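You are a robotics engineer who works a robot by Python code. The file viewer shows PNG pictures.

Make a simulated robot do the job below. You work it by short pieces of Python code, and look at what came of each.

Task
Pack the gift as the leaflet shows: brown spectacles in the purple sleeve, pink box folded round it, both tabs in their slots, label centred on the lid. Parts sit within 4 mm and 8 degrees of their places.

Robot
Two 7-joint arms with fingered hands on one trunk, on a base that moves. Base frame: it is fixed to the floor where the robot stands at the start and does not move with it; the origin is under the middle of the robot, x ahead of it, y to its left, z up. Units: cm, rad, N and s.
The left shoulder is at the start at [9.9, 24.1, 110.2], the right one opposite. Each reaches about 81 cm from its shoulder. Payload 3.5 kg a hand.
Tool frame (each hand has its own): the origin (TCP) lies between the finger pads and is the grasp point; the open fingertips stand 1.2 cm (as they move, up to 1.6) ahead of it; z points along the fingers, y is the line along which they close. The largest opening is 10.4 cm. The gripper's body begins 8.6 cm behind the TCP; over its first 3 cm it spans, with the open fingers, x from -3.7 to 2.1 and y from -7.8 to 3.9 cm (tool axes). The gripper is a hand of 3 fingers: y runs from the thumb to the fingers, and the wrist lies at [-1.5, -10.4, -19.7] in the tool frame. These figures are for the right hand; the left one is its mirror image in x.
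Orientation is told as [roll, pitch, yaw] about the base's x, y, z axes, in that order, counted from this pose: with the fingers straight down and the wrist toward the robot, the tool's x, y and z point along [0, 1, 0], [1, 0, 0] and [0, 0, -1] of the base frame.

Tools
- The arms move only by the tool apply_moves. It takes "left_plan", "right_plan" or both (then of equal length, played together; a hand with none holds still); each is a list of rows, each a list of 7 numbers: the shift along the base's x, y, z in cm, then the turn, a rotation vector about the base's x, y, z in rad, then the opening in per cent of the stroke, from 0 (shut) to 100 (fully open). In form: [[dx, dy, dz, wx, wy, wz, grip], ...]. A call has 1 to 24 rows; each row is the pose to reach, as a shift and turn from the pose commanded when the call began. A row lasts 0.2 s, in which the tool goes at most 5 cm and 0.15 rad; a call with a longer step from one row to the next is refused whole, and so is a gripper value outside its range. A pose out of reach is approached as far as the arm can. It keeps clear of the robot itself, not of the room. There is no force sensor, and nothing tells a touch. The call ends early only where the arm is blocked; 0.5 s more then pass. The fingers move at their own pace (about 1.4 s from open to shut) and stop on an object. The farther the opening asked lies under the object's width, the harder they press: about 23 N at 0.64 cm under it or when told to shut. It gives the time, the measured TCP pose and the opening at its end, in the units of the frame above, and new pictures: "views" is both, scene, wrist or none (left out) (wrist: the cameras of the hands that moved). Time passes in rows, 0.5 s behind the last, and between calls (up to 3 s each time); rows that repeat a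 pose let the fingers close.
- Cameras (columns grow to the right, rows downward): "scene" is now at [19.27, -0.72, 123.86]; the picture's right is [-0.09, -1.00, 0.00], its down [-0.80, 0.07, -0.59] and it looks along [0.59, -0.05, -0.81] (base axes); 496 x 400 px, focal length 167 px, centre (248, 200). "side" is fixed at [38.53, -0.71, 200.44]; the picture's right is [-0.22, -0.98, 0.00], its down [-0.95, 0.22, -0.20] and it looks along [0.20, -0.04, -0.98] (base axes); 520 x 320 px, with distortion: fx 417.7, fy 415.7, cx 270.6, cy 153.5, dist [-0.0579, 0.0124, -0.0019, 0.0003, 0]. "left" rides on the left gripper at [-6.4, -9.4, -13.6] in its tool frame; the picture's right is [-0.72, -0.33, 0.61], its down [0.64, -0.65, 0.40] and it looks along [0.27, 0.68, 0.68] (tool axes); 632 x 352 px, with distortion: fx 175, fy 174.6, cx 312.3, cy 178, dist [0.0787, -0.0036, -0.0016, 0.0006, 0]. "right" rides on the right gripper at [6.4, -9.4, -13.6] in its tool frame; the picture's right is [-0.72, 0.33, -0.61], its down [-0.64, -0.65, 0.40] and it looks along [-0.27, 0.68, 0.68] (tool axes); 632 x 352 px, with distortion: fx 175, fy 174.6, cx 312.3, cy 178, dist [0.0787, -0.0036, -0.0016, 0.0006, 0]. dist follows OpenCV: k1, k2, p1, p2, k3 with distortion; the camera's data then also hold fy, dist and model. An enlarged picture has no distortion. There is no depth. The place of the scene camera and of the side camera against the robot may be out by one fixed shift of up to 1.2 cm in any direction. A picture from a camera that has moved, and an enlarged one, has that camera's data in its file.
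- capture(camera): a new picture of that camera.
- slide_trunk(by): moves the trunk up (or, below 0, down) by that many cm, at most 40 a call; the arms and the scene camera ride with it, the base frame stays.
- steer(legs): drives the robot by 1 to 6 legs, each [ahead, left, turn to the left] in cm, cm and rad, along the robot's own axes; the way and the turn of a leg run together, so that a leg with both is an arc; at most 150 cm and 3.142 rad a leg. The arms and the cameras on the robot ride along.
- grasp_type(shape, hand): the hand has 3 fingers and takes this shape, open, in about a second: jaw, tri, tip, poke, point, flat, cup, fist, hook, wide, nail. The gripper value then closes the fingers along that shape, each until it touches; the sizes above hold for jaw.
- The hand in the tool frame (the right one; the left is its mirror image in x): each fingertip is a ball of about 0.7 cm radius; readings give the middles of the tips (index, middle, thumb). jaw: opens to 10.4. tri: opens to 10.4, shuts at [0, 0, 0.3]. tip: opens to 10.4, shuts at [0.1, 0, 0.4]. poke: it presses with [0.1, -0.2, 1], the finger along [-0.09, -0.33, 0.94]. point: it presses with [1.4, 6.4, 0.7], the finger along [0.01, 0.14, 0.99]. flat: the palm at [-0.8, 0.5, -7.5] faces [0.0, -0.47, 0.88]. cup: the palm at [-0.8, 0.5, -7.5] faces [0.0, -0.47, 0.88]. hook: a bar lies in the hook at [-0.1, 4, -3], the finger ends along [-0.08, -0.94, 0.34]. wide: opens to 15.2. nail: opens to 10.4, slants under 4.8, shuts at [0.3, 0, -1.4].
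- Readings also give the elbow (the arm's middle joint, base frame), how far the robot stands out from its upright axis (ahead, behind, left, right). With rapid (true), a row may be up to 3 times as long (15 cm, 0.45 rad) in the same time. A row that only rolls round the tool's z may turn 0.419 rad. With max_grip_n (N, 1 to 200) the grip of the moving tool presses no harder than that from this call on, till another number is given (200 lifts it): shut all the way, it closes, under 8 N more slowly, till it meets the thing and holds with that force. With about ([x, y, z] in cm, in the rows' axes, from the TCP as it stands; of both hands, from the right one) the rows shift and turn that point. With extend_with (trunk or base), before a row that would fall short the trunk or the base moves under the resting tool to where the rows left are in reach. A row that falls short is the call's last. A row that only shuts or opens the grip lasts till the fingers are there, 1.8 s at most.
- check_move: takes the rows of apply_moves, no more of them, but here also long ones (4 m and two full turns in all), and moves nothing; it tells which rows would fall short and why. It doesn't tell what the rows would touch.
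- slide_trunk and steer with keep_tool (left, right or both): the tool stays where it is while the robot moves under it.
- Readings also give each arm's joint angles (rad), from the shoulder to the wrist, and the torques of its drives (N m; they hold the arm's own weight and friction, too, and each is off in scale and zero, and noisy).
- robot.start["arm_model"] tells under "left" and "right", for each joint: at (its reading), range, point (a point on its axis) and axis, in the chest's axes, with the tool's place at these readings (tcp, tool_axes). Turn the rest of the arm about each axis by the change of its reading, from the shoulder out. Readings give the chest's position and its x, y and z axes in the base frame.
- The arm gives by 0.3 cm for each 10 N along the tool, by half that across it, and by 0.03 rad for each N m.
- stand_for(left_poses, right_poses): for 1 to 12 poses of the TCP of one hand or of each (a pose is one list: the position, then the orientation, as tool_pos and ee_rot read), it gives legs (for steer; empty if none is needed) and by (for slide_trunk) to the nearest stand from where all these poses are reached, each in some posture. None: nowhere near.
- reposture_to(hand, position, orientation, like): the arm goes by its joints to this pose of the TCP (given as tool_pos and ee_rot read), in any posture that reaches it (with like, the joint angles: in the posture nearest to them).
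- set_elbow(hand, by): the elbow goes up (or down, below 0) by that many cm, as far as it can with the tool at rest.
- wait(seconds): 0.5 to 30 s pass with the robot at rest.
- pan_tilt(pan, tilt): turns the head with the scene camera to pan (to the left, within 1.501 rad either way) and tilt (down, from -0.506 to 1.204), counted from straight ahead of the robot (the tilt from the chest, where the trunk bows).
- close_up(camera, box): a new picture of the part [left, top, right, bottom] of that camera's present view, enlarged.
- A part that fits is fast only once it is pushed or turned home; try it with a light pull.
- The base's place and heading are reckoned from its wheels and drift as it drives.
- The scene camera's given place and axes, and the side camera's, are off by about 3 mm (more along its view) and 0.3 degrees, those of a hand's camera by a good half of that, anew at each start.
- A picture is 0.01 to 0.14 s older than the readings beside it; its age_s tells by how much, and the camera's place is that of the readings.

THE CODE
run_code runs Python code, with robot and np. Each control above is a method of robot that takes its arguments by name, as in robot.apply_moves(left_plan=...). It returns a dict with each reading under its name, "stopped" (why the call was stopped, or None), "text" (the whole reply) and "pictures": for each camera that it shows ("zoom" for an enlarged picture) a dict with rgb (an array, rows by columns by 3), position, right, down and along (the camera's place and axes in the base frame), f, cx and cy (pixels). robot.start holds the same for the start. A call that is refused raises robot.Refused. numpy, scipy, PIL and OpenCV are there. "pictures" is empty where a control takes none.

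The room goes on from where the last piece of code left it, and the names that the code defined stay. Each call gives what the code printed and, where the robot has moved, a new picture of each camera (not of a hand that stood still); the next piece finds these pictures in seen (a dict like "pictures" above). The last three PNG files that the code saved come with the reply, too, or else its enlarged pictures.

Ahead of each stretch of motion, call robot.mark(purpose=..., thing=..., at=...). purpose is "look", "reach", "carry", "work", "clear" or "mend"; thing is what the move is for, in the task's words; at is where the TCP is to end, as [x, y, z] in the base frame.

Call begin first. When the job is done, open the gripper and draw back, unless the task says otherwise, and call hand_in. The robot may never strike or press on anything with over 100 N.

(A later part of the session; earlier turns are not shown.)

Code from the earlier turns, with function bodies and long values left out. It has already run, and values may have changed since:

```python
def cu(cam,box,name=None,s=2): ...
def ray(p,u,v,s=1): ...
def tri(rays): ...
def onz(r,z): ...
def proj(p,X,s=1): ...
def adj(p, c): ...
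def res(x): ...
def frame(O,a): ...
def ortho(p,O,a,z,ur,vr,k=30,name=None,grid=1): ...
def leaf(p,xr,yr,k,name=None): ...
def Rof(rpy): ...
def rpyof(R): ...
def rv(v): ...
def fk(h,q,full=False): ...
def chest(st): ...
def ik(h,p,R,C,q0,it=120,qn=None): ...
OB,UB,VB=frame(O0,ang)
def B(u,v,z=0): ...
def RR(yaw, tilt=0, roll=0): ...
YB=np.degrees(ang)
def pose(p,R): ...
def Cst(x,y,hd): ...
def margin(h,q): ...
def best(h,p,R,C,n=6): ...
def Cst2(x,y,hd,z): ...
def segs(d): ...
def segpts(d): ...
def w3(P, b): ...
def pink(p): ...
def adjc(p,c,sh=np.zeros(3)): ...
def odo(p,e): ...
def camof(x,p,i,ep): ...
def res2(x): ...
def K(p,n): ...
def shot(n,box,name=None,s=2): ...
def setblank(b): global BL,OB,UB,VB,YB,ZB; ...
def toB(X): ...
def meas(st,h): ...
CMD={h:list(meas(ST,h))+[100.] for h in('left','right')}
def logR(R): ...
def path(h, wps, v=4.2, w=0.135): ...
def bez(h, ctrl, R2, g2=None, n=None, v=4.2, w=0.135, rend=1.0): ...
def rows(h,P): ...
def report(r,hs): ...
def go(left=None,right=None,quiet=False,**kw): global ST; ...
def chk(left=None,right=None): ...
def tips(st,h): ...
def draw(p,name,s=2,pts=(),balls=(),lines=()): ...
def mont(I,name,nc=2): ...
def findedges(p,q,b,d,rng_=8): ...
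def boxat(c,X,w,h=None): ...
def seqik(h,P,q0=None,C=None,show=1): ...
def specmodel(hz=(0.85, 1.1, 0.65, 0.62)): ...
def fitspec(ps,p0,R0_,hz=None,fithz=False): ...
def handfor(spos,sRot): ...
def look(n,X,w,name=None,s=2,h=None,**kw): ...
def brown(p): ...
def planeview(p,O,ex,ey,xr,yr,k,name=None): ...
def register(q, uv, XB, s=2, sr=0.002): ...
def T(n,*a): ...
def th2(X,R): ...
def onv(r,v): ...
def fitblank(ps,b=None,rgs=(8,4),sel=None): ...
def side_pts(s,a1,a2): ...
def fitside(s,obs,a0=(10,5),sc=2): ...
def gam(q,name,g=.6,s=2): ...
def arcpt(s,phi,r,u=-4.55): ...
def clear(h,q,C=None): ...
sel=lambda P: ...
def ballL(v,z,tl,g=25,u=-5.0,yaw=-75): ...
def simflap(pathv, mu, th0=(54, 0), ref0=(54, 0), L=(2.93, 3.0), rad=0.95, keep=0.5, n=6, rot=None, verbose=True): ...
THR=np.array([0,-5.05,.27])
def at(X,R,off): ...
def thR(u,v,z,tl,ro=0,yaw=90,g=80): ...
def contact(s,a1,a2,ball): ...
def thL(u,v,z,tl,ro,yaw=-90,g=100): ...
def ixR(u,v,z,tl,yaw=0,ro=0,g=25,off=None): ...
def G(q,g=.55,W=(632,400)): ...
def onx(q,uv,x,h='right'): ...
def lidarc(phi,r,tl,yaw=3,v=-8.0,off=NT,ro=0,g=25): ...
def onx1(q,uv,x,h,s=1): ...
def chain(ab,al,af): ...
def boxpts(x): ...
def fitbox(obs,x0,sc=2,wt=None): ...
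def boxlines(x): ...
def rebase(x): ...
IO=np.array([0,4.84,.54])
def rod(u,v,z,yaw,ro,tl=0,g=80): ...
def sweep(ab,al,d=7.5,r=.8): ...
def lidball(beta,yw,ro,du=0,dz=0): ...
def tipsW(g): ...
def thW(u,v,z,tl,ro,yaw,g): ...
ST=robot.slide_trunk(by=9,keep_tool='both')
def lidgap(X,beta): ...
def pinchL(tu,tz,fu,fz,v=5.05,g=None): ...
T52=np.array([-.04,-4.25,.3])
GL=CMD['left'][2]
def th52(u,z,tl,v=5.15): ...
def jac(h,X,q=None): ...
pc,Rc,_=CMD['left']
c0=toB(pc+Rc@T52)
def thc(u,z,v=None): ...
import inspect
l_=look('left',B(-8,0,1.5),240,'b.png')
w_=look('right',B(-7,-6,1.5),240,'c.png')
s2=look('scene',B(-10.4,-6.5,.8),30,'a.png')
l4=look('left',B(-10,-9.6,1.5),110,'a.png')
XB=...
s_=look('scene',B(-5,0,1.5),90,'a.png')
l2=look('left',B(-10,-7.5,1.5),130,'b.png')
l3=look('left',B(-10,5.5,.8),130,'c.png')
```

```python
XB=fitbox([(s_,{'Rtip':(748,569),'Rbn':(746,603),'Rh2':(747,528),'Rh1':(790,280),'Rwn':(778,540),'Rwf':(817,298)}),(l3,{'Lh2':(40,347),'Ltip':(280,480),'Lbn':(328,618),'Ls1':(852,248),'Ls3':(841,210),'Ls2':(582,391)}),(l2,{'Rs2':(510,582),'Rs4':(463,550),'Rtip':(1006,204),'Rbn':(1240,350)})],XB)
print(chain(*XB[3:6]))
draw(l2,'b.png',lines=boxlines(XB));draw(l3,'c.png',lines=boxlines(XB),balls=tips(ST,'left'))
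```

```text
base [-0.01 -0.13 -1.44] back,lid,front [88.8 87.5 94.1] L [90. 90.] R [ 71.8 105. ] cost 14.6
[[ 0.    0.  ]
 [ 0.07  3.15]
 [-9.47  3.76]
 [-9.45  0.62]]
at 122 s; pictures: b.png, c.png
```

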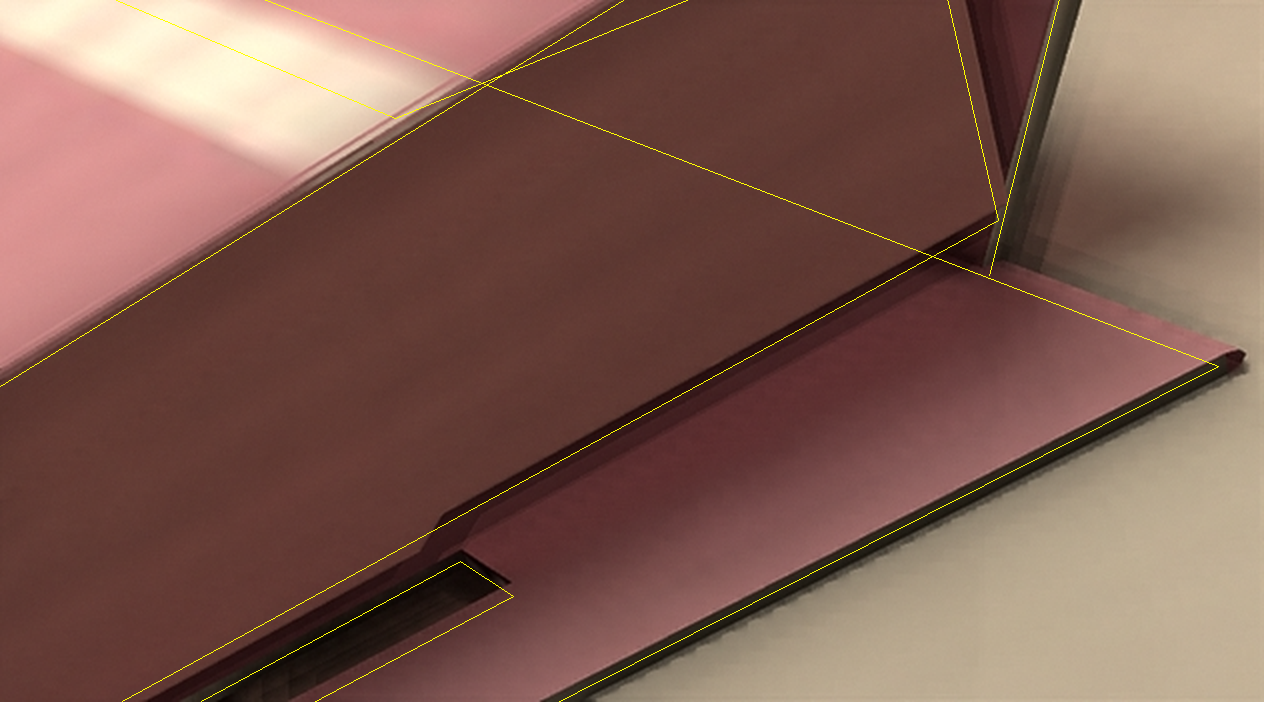

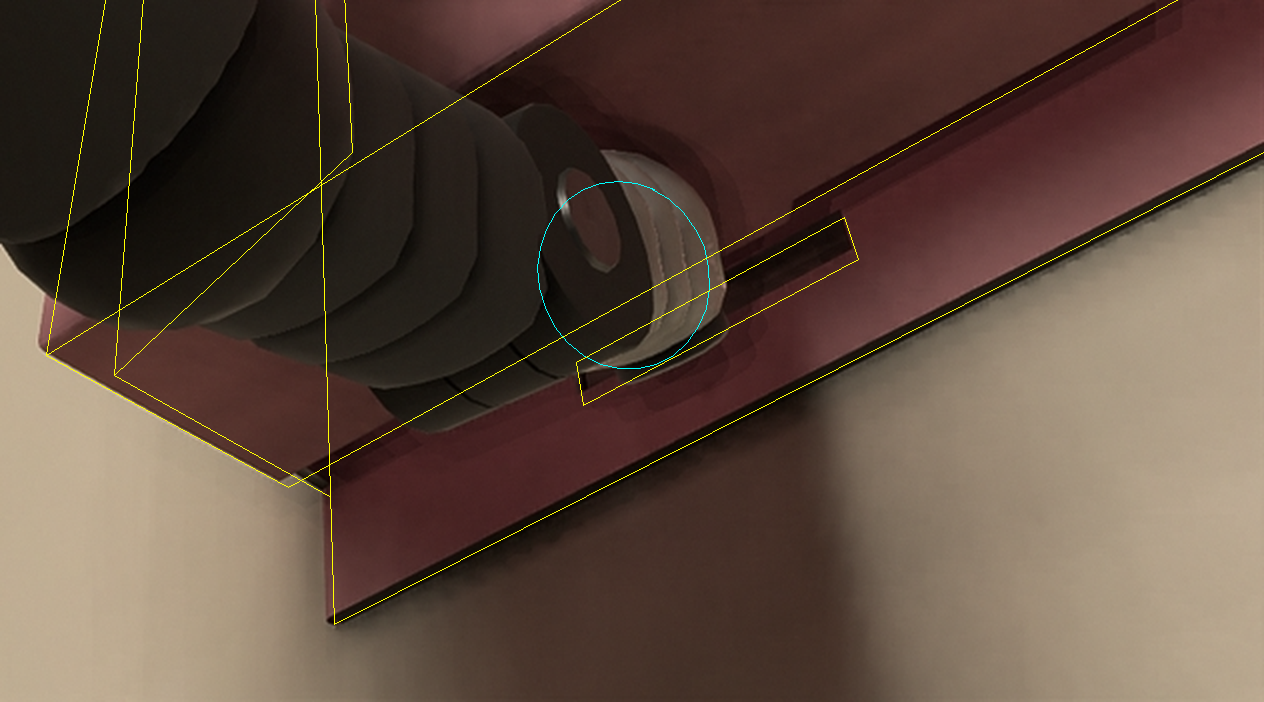

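```python
robot.mark(purpose='work',thing='tabs of the pink box',at=thc(-9.1,1.05)[0].tolist())
r=go(left=path('left',[thc(-9.1,1.05)+(4,)]))
print(toB(tips(ST,'left')),toB(tips(ST,'right')))
s_=look('scene',B(-5,0,1.5),90,'a.png')
l2=look('left',B(-10,-7,1.),130,'b.png');gam(l2,'b.png',.5)
l3=look('left',B(-10,5.5,.8),130,'c.png');gam(l3,'c.png',.5)
```

```text
t 123.1 stopped None
left tcp [66.33 -1.52 88.28] inB [-5.66  5.1   3.02] err [-0.36  0.2   0.17] roterr [0.24 0.48 0.02] w 8.18 
  tips [[-0.62, 4.72, 0.5], [1.17, 4.68, 0.4], [-0.1, -4.71, 0.37]] 
  q [0.061, 0.403, -0.63, 2.047, -0.26, -0.939, 0.723] tau [4.27, 0.31, 3.6, 5.09, -0.44, 0.83, -0.06] elbow [37.38, 31.07, 100.19]
[[-1.04  4.74  4.22]
 [-1.2   6.52  4.25]
 [-9.94  4.74  1.03]] [[ 0.9   2.95  2.48]
 [ 3.3  -2.43  6.96]
 [ 1.25 -6.9   2.24]]
at 123 s; pictures: scene, left, side, a.png, b.png, c.png
```

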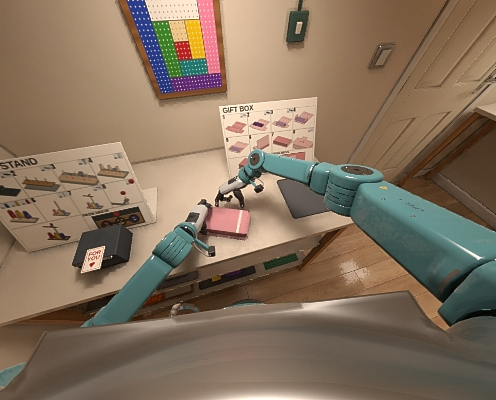

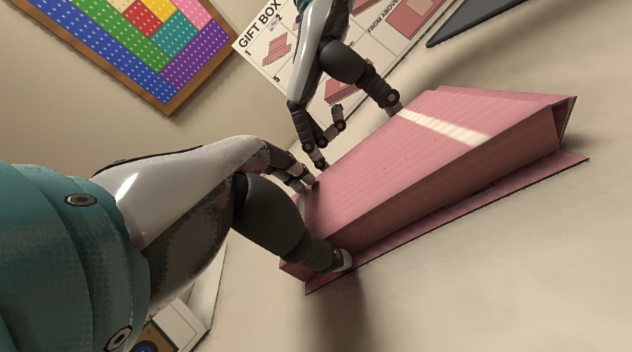

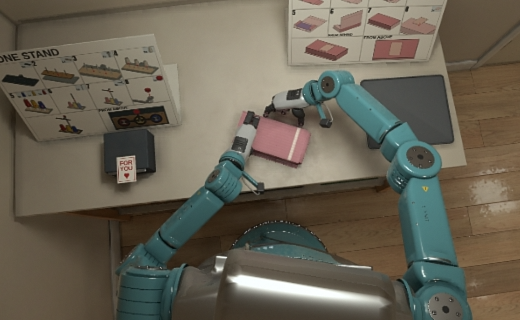

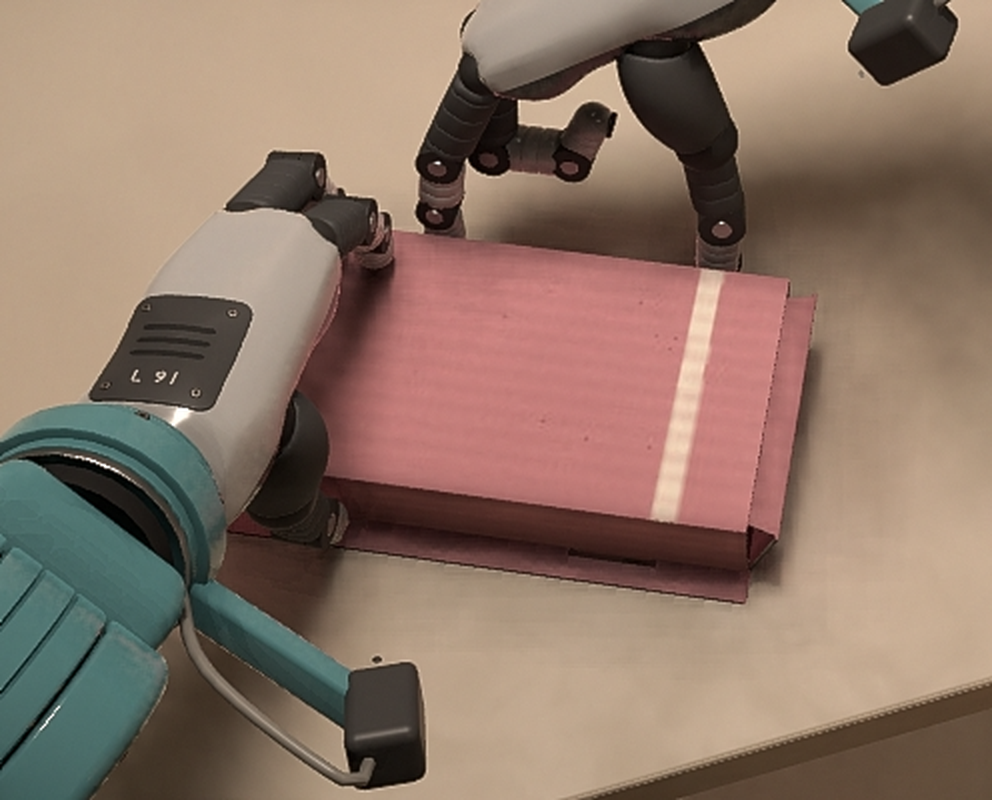

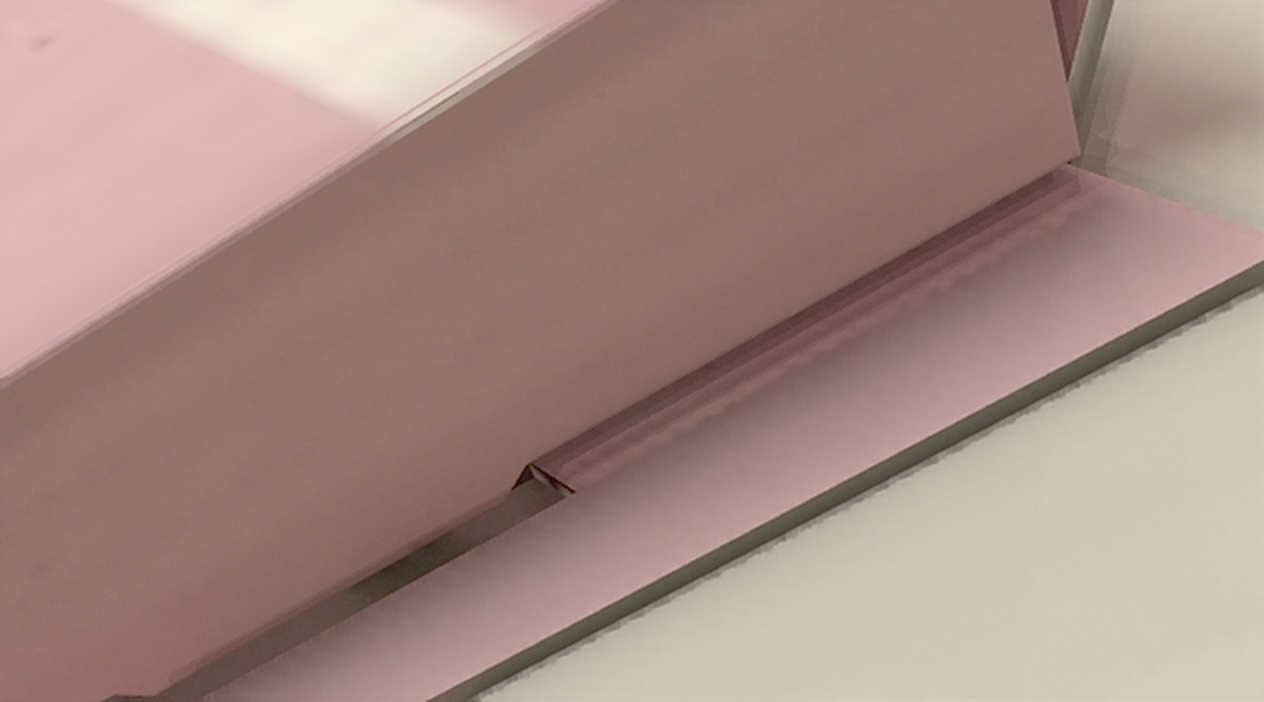

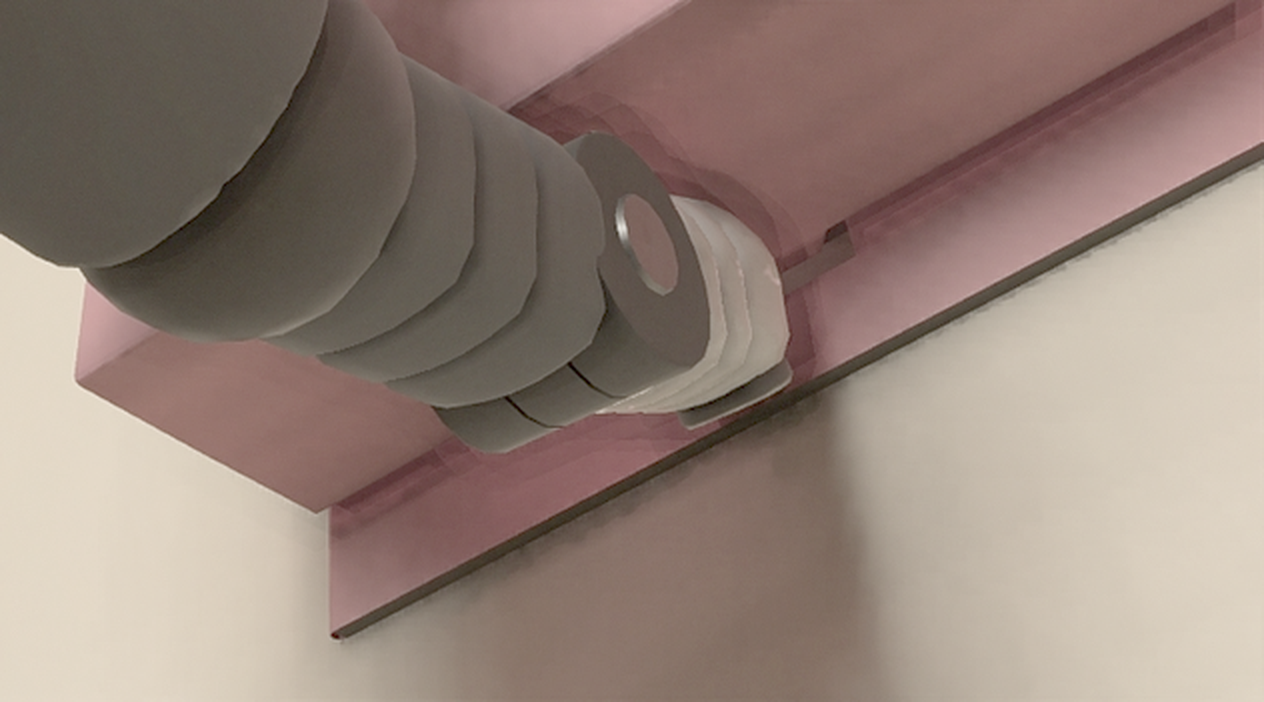

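```python
XB=fitbox([(s_,{'Rtip':(748,571),'Rbn':(745,602),'Rh2':(747,533),'Rh1':(789,279),'Rwn':(778,539),'Rwf':(817,296)}),(l3,{'Lh2':(76,380),'Ltip':(317,513),'Lbn':(332,632),'Ls1':(854,253)}),(l2,{'Rs2':(575,492),'Rs4':(529,464),'Rtip':(1081,153)})],XB)
print(chain(*XB[3:6]))
l4=look('left',B(-9.5,-6.2,0.),35,'a.png');gam(l4,'a.png',.45)
l5=look('left',B(-9.5,-9.6,1.5),70,'b.png');gam(l5,'b.png',.45)
w_=look('right',B(-7,-6,1.5),240,'c.png')
print(toB(l4['position']),toB(w_['position']))
```

```text
base [ 0.02 -0.04 -1.06] back,lid,front [89.2 89.6 91.6] L [90. 90.] R [ 70.9 105. ] cost 6.2
[[ 0.    0.  ]
 [ 0.05  3.15]
 [-9.51  3.35]
 [-9.49  0.21]]
[-18.95  -1.81  12.53] [ -0.91 -11.88  17.44]
at 123 s; pictures: a.png, b.png, c.png
```

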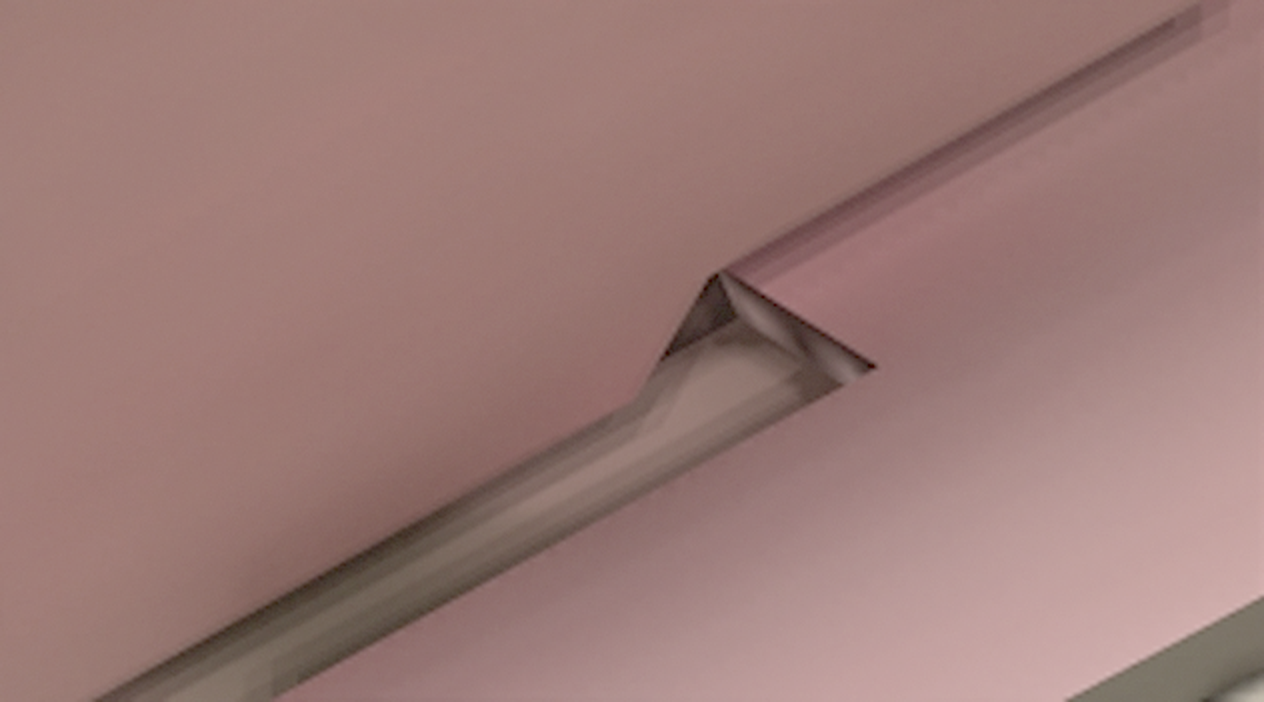

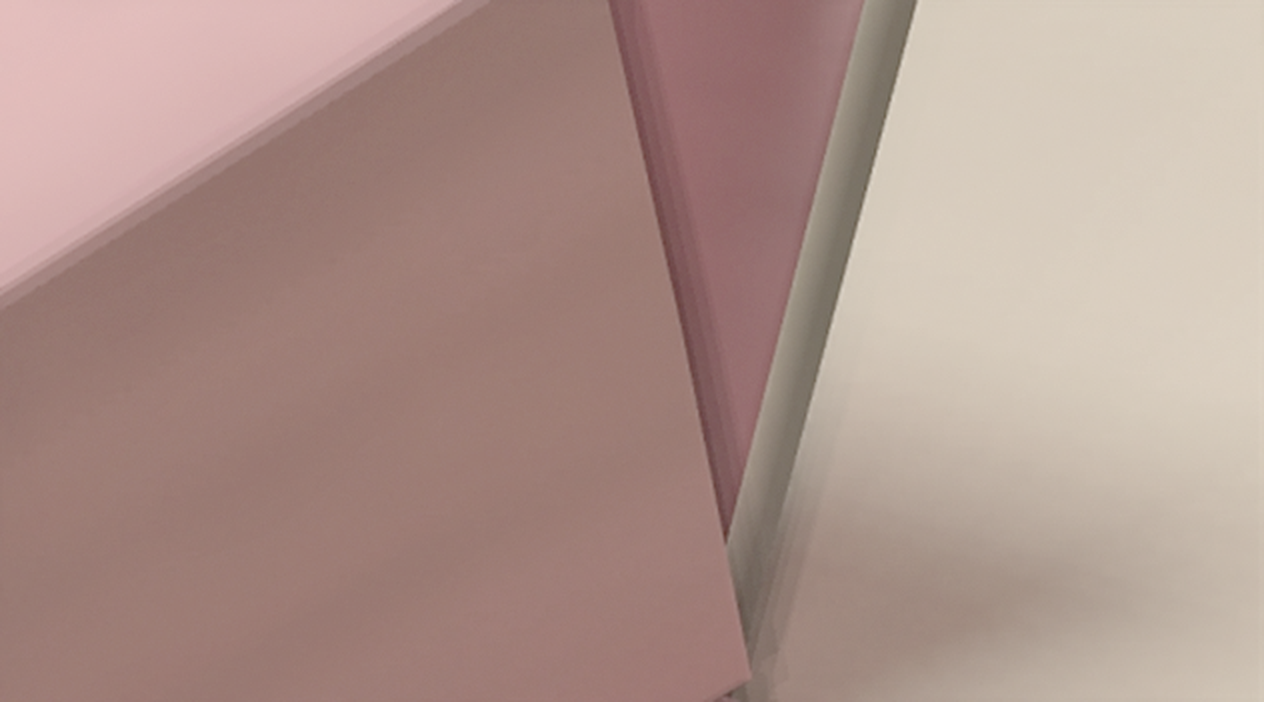

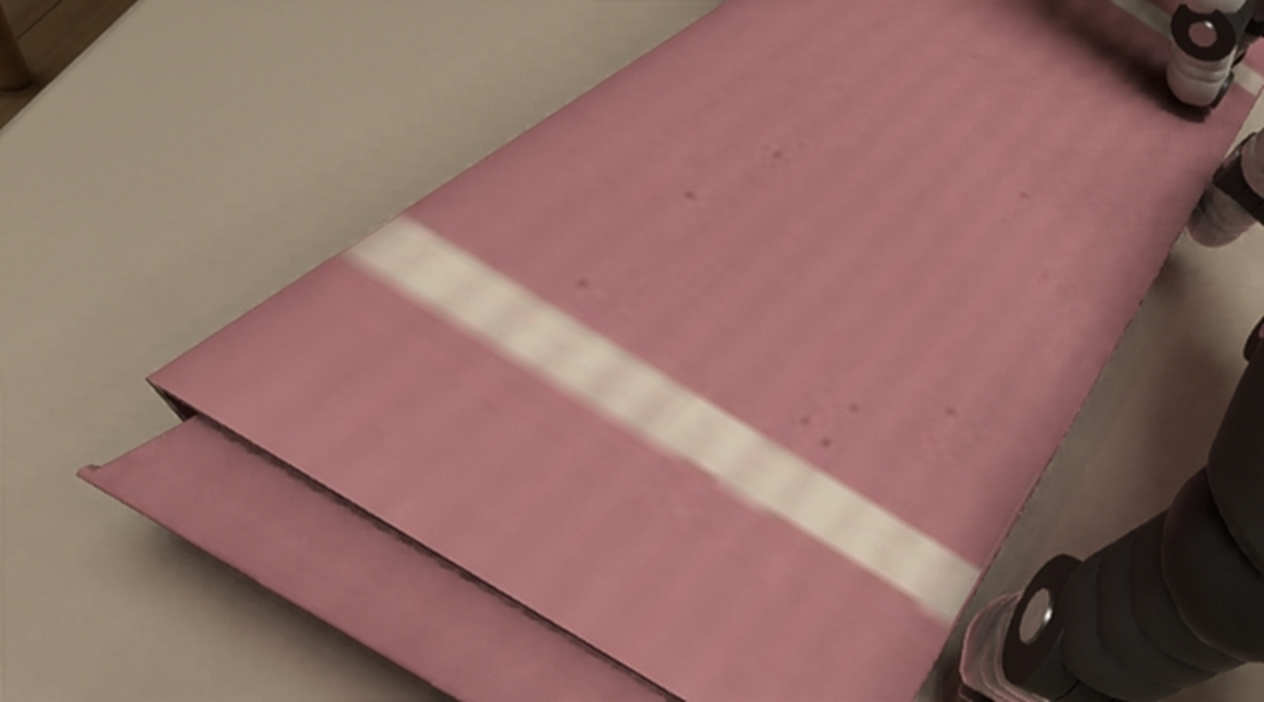

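```python
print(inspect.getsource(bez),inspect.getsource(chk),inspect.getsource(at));print(T52,IO,THR)
Rc2=RR(YB+2,14.8,-1.5);print(np.degrees(logR(Rc@RR(YB+2,21,-1.5).T)))
Rc2=rv(VB*np.radians(6.2))@Rc
pL=B(-9.1,c0[1],1.0)-Rc2@T52
print(toB(pL+np.array(ST['left_fingertips'])@Rc2.T))
print(toB(CMD['right'][0]+CMD['right'][1]@IO))
P1=rod(-8.5,-4.5,4.9,92,10,9);P2=rod(-8.5,-4.5,3.3,92,10,9)
print(toB(P2[0]+np.array(ST['right_fingertips'])@P2[1].T))
Pa=rod(1.2,2.3,4.0,93,16,1.3);Pb=rod(-1,-0.3,5.6,93,14,2.5);Pc=rod(-5,-3.2,5.8,92,12,6)
PR=path('right',[Pa,Pb,Pc,P1,P2+(4,)])
print(len(PR));chk('right',PR) if False else print(robot.check_move(right_plan=rows('right',PR))['text'])
```

```text
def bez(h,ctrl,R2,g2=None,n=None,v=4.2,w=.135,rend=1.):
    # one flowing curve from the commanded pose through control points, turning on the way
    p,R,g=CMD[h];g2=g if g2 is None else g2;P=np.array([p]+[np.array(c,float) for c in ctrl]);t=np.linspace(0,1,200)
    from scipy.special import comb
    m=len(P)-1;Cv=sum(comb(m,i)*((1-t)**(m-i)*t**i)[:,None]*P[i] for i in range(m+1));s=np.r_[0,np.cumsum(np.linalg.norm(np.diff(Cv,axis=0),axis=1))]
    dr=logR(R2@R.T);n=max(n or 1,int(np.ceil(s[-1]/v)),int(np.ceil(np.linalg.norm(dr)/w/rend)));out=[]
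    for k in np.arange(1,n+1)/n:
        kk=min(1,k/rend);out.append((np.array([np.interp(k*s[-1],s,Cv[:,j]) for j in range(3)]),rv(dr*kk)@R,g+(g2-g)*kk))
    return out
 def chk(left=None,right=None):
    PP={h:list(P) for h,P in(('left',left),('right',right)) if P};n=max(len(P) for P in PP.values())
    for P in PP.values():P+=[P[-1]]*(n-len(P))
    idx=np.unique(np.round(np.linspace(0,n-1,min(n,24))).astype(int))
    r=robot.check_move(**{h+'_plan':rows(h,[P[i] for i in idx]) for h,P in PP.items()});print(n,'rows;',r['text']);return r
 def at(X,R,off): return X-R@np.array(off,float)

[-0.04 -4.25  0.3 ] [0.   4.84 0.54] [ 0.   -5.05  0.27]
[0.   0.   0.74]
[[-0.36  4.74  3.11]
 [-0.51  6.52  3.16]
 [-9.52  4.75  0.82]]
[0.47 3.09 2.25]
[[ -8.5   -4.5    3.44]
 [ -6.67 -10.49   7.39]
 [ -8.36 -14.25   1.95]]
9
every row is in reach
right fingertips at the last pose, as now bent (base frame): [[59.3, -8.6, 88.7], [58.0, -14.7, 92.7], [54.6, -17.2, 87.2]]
at 123 s; pictures: scene, side
```

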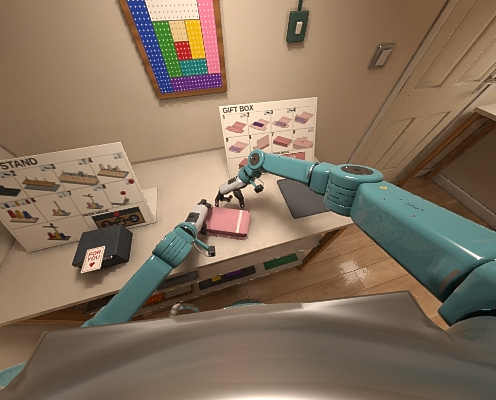

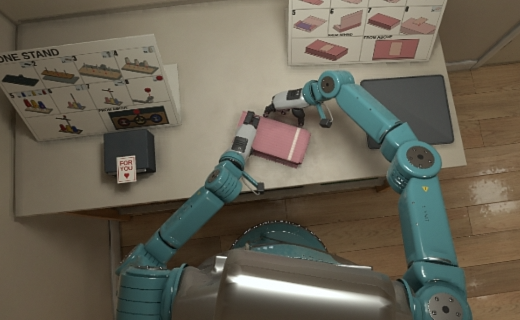

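```python
Rc2=rv(VB*np.radians(5.4))@Rc
pL=B(-9.1,c0[1],1.0)-Rc2@T52
robot.mark(purpose='work',thing='hold the pink box by its lid',at=pL.tolist())
r=go(left=path('left',[(pL,Rc2,GL,3)]))
print(toB(tips(ST,'left')))
l2=look('left',B(-10,-7,1.),130,'b.png');gam(l2,'b.png',.5)
l3=look('left',B(-5,5.5,2),200,'c.png');gam(l3,'c.png',.6)
w_=look('right',B(-2,4,3),120,'a.png')
```

```text
t 124.2 stopped None
left tcp [66.62 -1.65 88.24] inB [-5.35  5.13  2.98] err [-0.21  0.15  0.55] roterr [-0.31 -1.04 -0.28] w 7.88 
  tips [[-0.62, 4.72, 0.5], [1.12, 4.72, 0.34], [0.09, -4.78, 0.26]] 
  q [0.115, 0.396, -0.641, 2.039, -0.176, -1.026, 0.679] tau [3.14, 0.28, 3.15, 2.25, 0.15, 0.18, -0.02] elbow [38.73, 30.43, 100.04]
[[-0.66  4.74  3.87]
 [-0.78  6.47  3.99]
 [-9.85  4.99  1.36]]
at 124 s; pictures: scene, right, left, side, b.png, c.png, a.png
```

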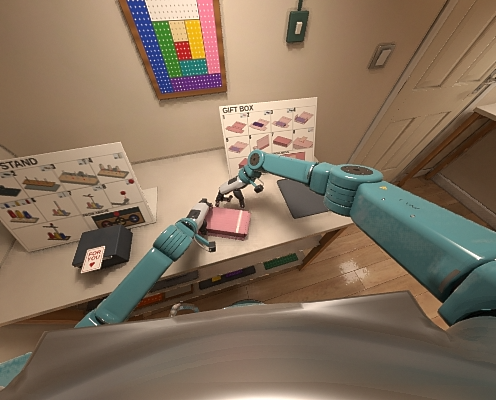

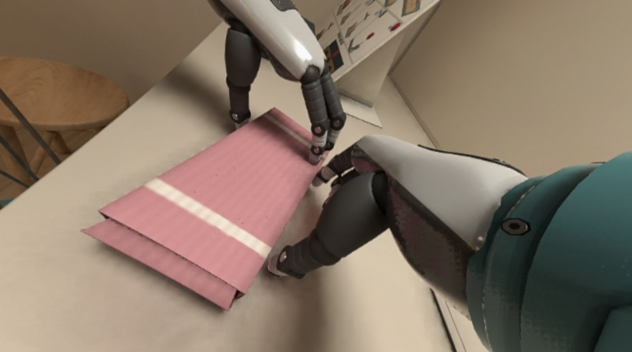

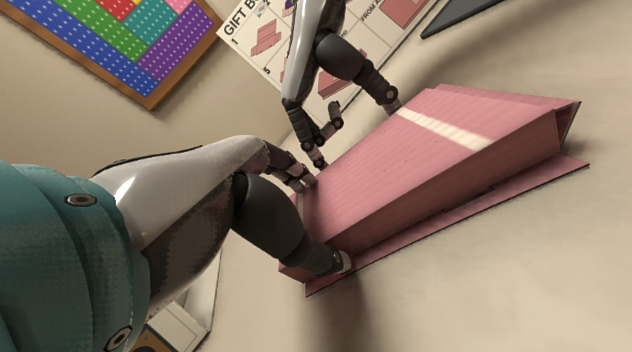

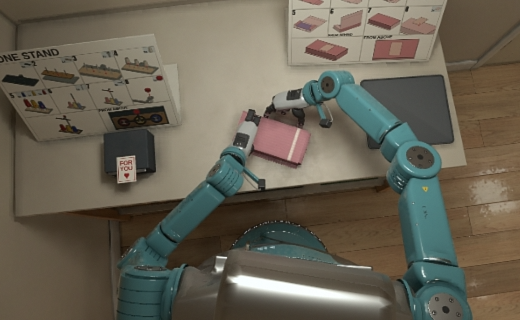

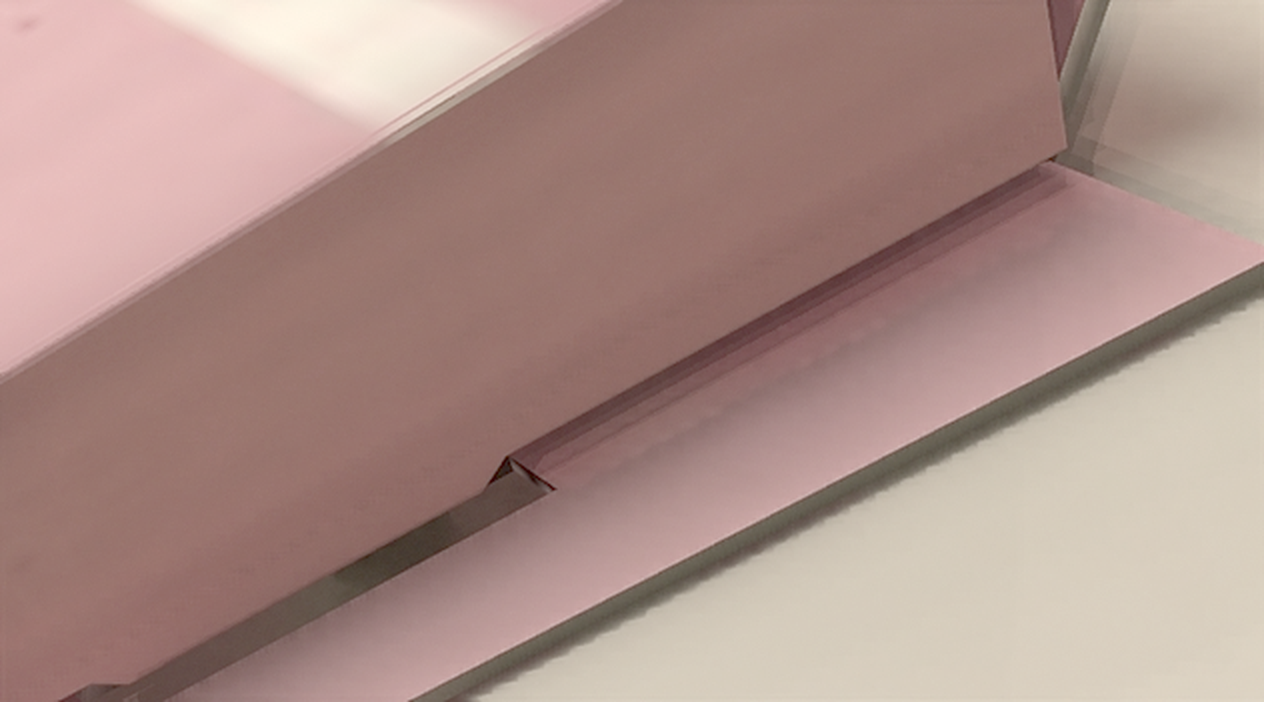

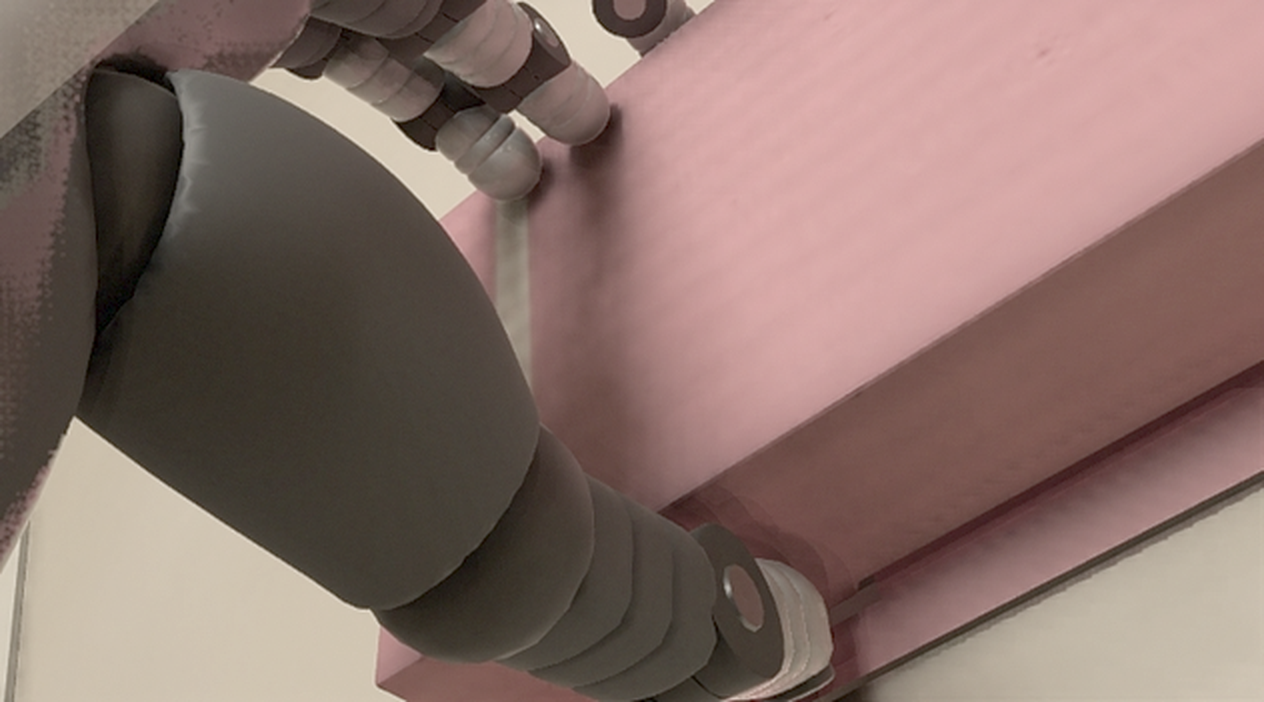

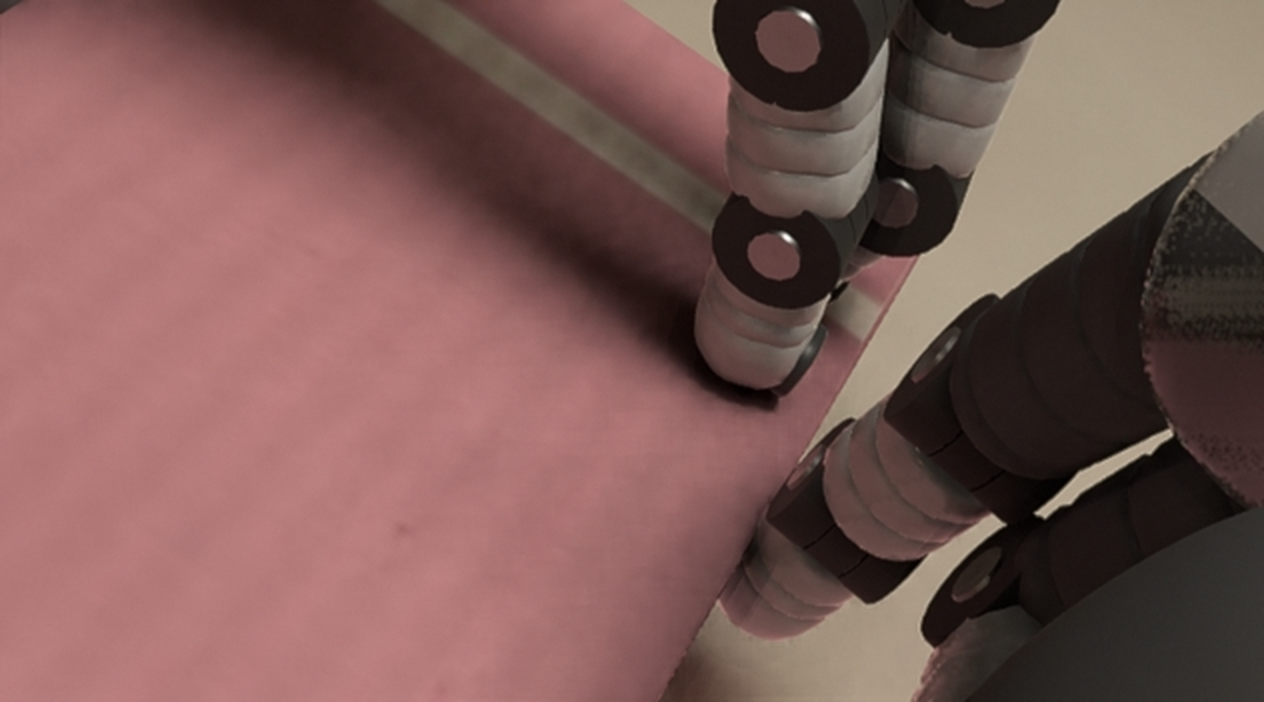

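```python
robot.mark(purpose='work',thing='press the tabs into their slots',at=P2[0].tolist())
Pa=rod(1.3,1.9,3.9,93,16,1.3);Pb=rod(-0.6,-0.8,5.7,93,14,2.5)
r=go(right=path('right',[Pa+(2,),Pb,Pc,P1,rod(-8.5,-4.5,3.45,92,10,9)+(4,)]))
print(toB(tips(ST,'right')),toB(tips(ST,'left')))
l2=look('left',B(-10,-7,1.),130,'b.png');gam(l2,'b.png',.5)
l3=look('left',B(-10,5.5,.8),130,'c.png');gam(l3,'c.png',.5)
s_=look('scene',B(-5,0,1.5),90,'a.png')
```

```text
t 126.6 stopped None
right tcp [ 56.94 -13.1   88.63] inB [-8.19 -9.59  3.37] err [ 0.05 -0.29  0.14] roterr [ 0.22 -0.36 -0.38] w 8.24 
  tips [[0.03, 4.86, 0.4], [-0.89, -0.46, -4.66], [-0.04, -5.0, 0.36]] 
  q [1.155, 0.623, -1.676, 1.696, 1.663, -0.534, -0.515] tau [9.95, 0.64, 4.05, 1.16, 0.03, 0.41, -0.03] elbow [36.33, -45.52, 115.92]
[[ -8.29  -4.73   3.77]
 [ -6.51 -10.75   7.68]
 [ -8.2  -14.47   2.21]] [[-0.39  4.68  3.71]
 [-0.51  6.32  3.86]
 [-9.54  4.89  1.1 ]]
at 127 s; pictures: scene, right, side, b.png, c.png, a.png
```

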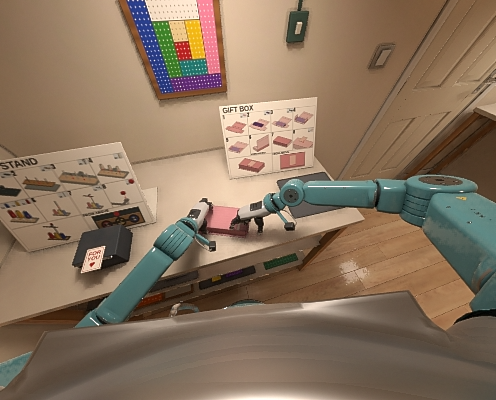

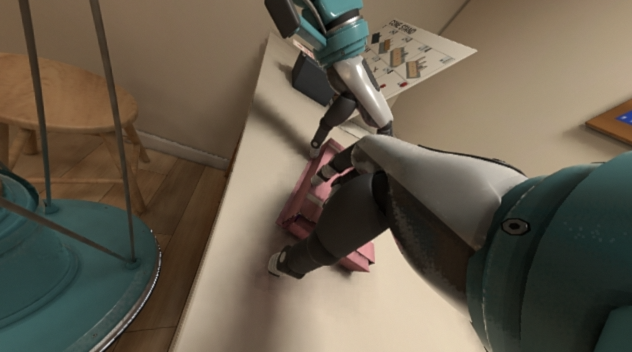

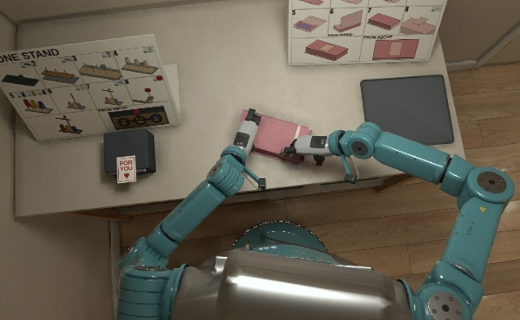

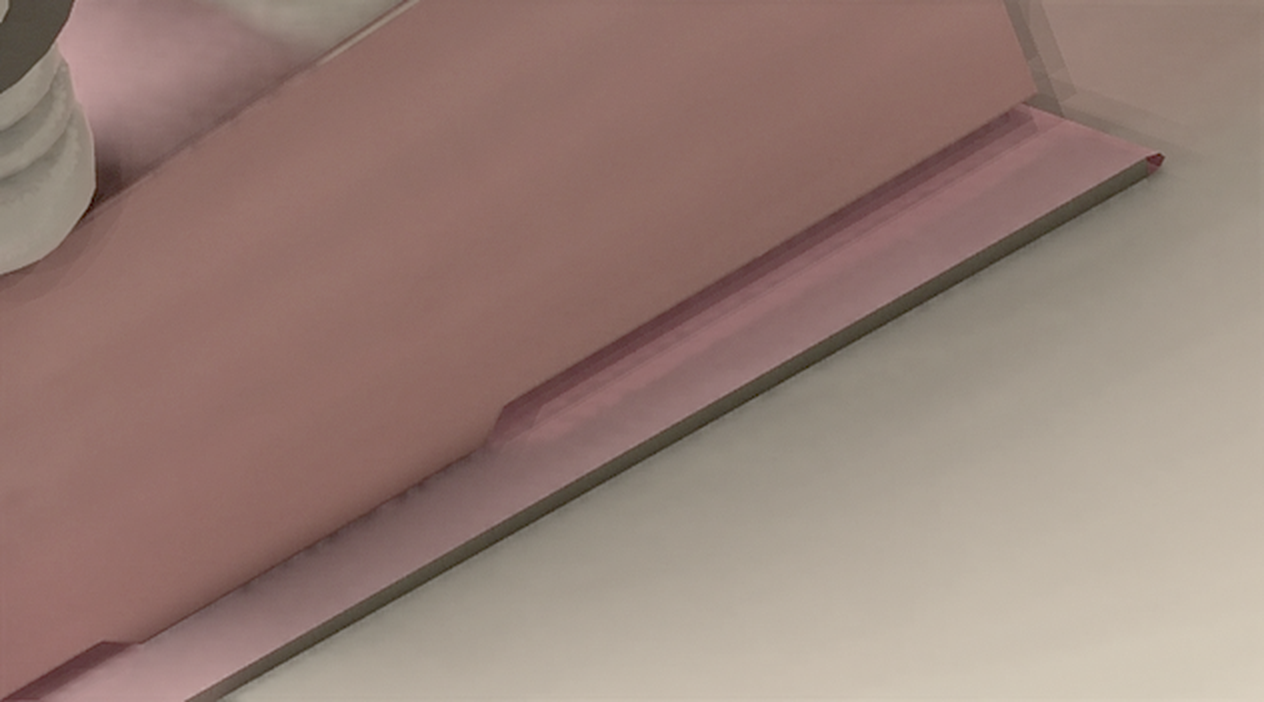

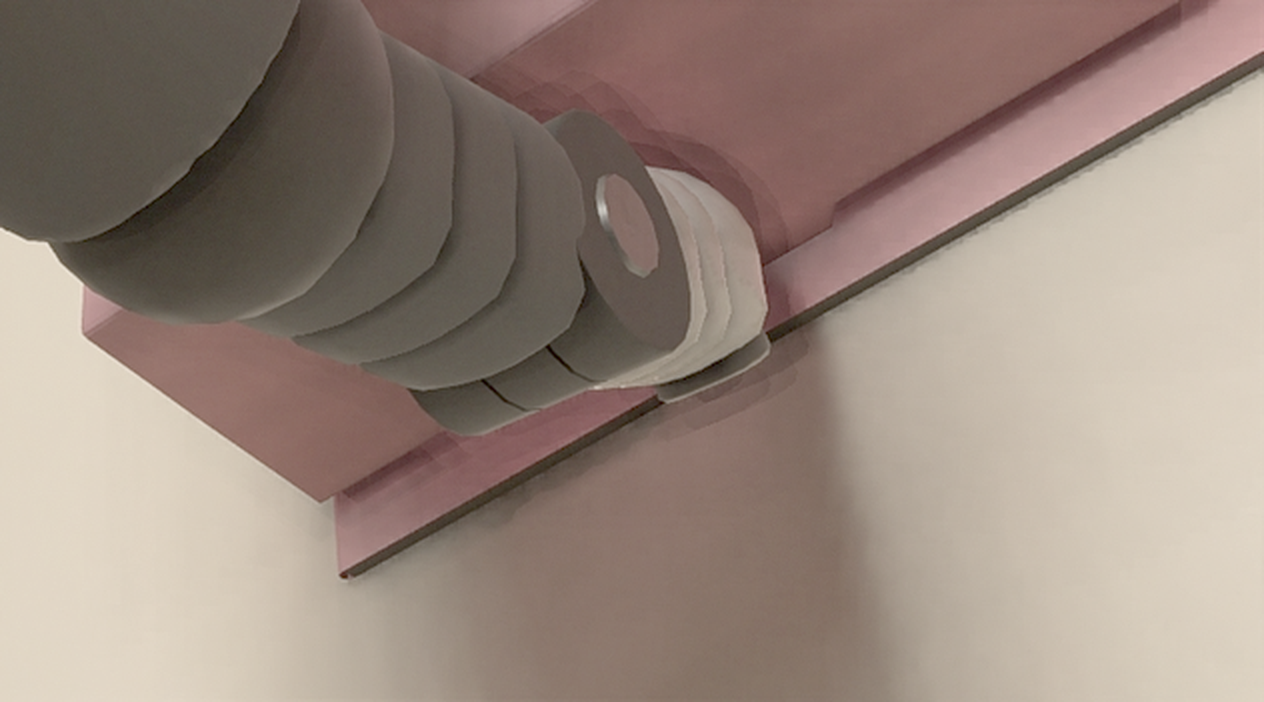

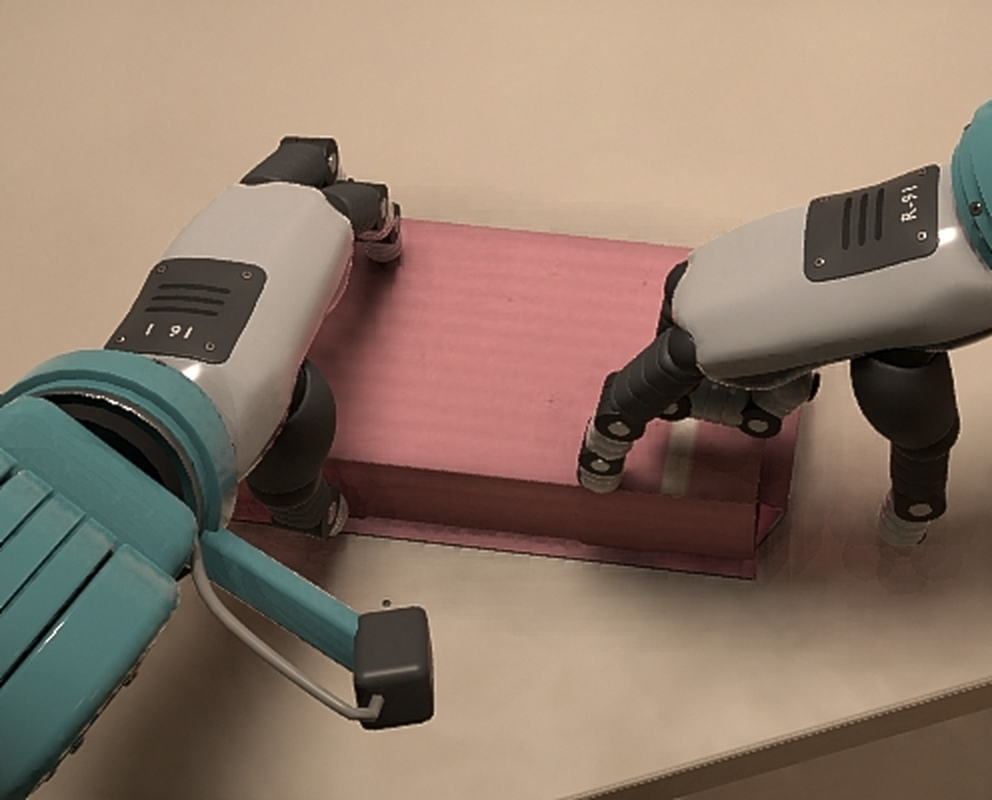

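```python
XB=fitbox([(s_,{'Rtip':(755,560),'Rbn':(755,578),'Rh2':(756,502),'Rwn':(786,514)}),(l3,{'Lh2':(82,331),'Ltip':(322,502),'Lbn':(340,573)}),(l2,{'Rtip':(1038,95),'Rbn':(1160,154)})],XB)
print(chain(*XB[3:6]))
draw(l2,'b.png',lines=boxlines(XB));draw(l3,'c.png',lines=boxlines(XB),balls=tips(ST,'left'))
l_=look('left',B(-6,-3,2),240,'a.png',lines=boxlines(XB),balls=tips(ST,'right'))
print({k:ST[k] for k in ST if k.startswith('left') and 'tool' not in k})
```

```text
base [ 0.61 -0.01  0.27] back,lid,front [85.7 93.5 80.9] L [90. 90.] R [ 71.7 105. ] cost 3.3
[[ 0.    0.  ]
 [ 0.24  3.14]
 [-9.32  3.27]
 [-9.86  0.18]]
{'left_ee_rot': [-0.02, -0.294, -0.457], 'left_gripper_width': 8.02, 'left_shape': 'wide', 'left_fingertips': [[-0.62, 4.72, 0.5], [1.02, 4.73, 0.31], [0.09, -4.77, 0.34]], 'left_joint angles': [0.119, 0.391, -0.639, 2.032, -0.18, -1.023, 0.681], 'left_joint torques': [1.59, 1.72, 1.62, 2.3, 0.68, -0.67, -0.15], 'left_elbow': [39.05, 30.63, 99.79]}
at 127 s; pictures: b.png, c.png, a.png
```

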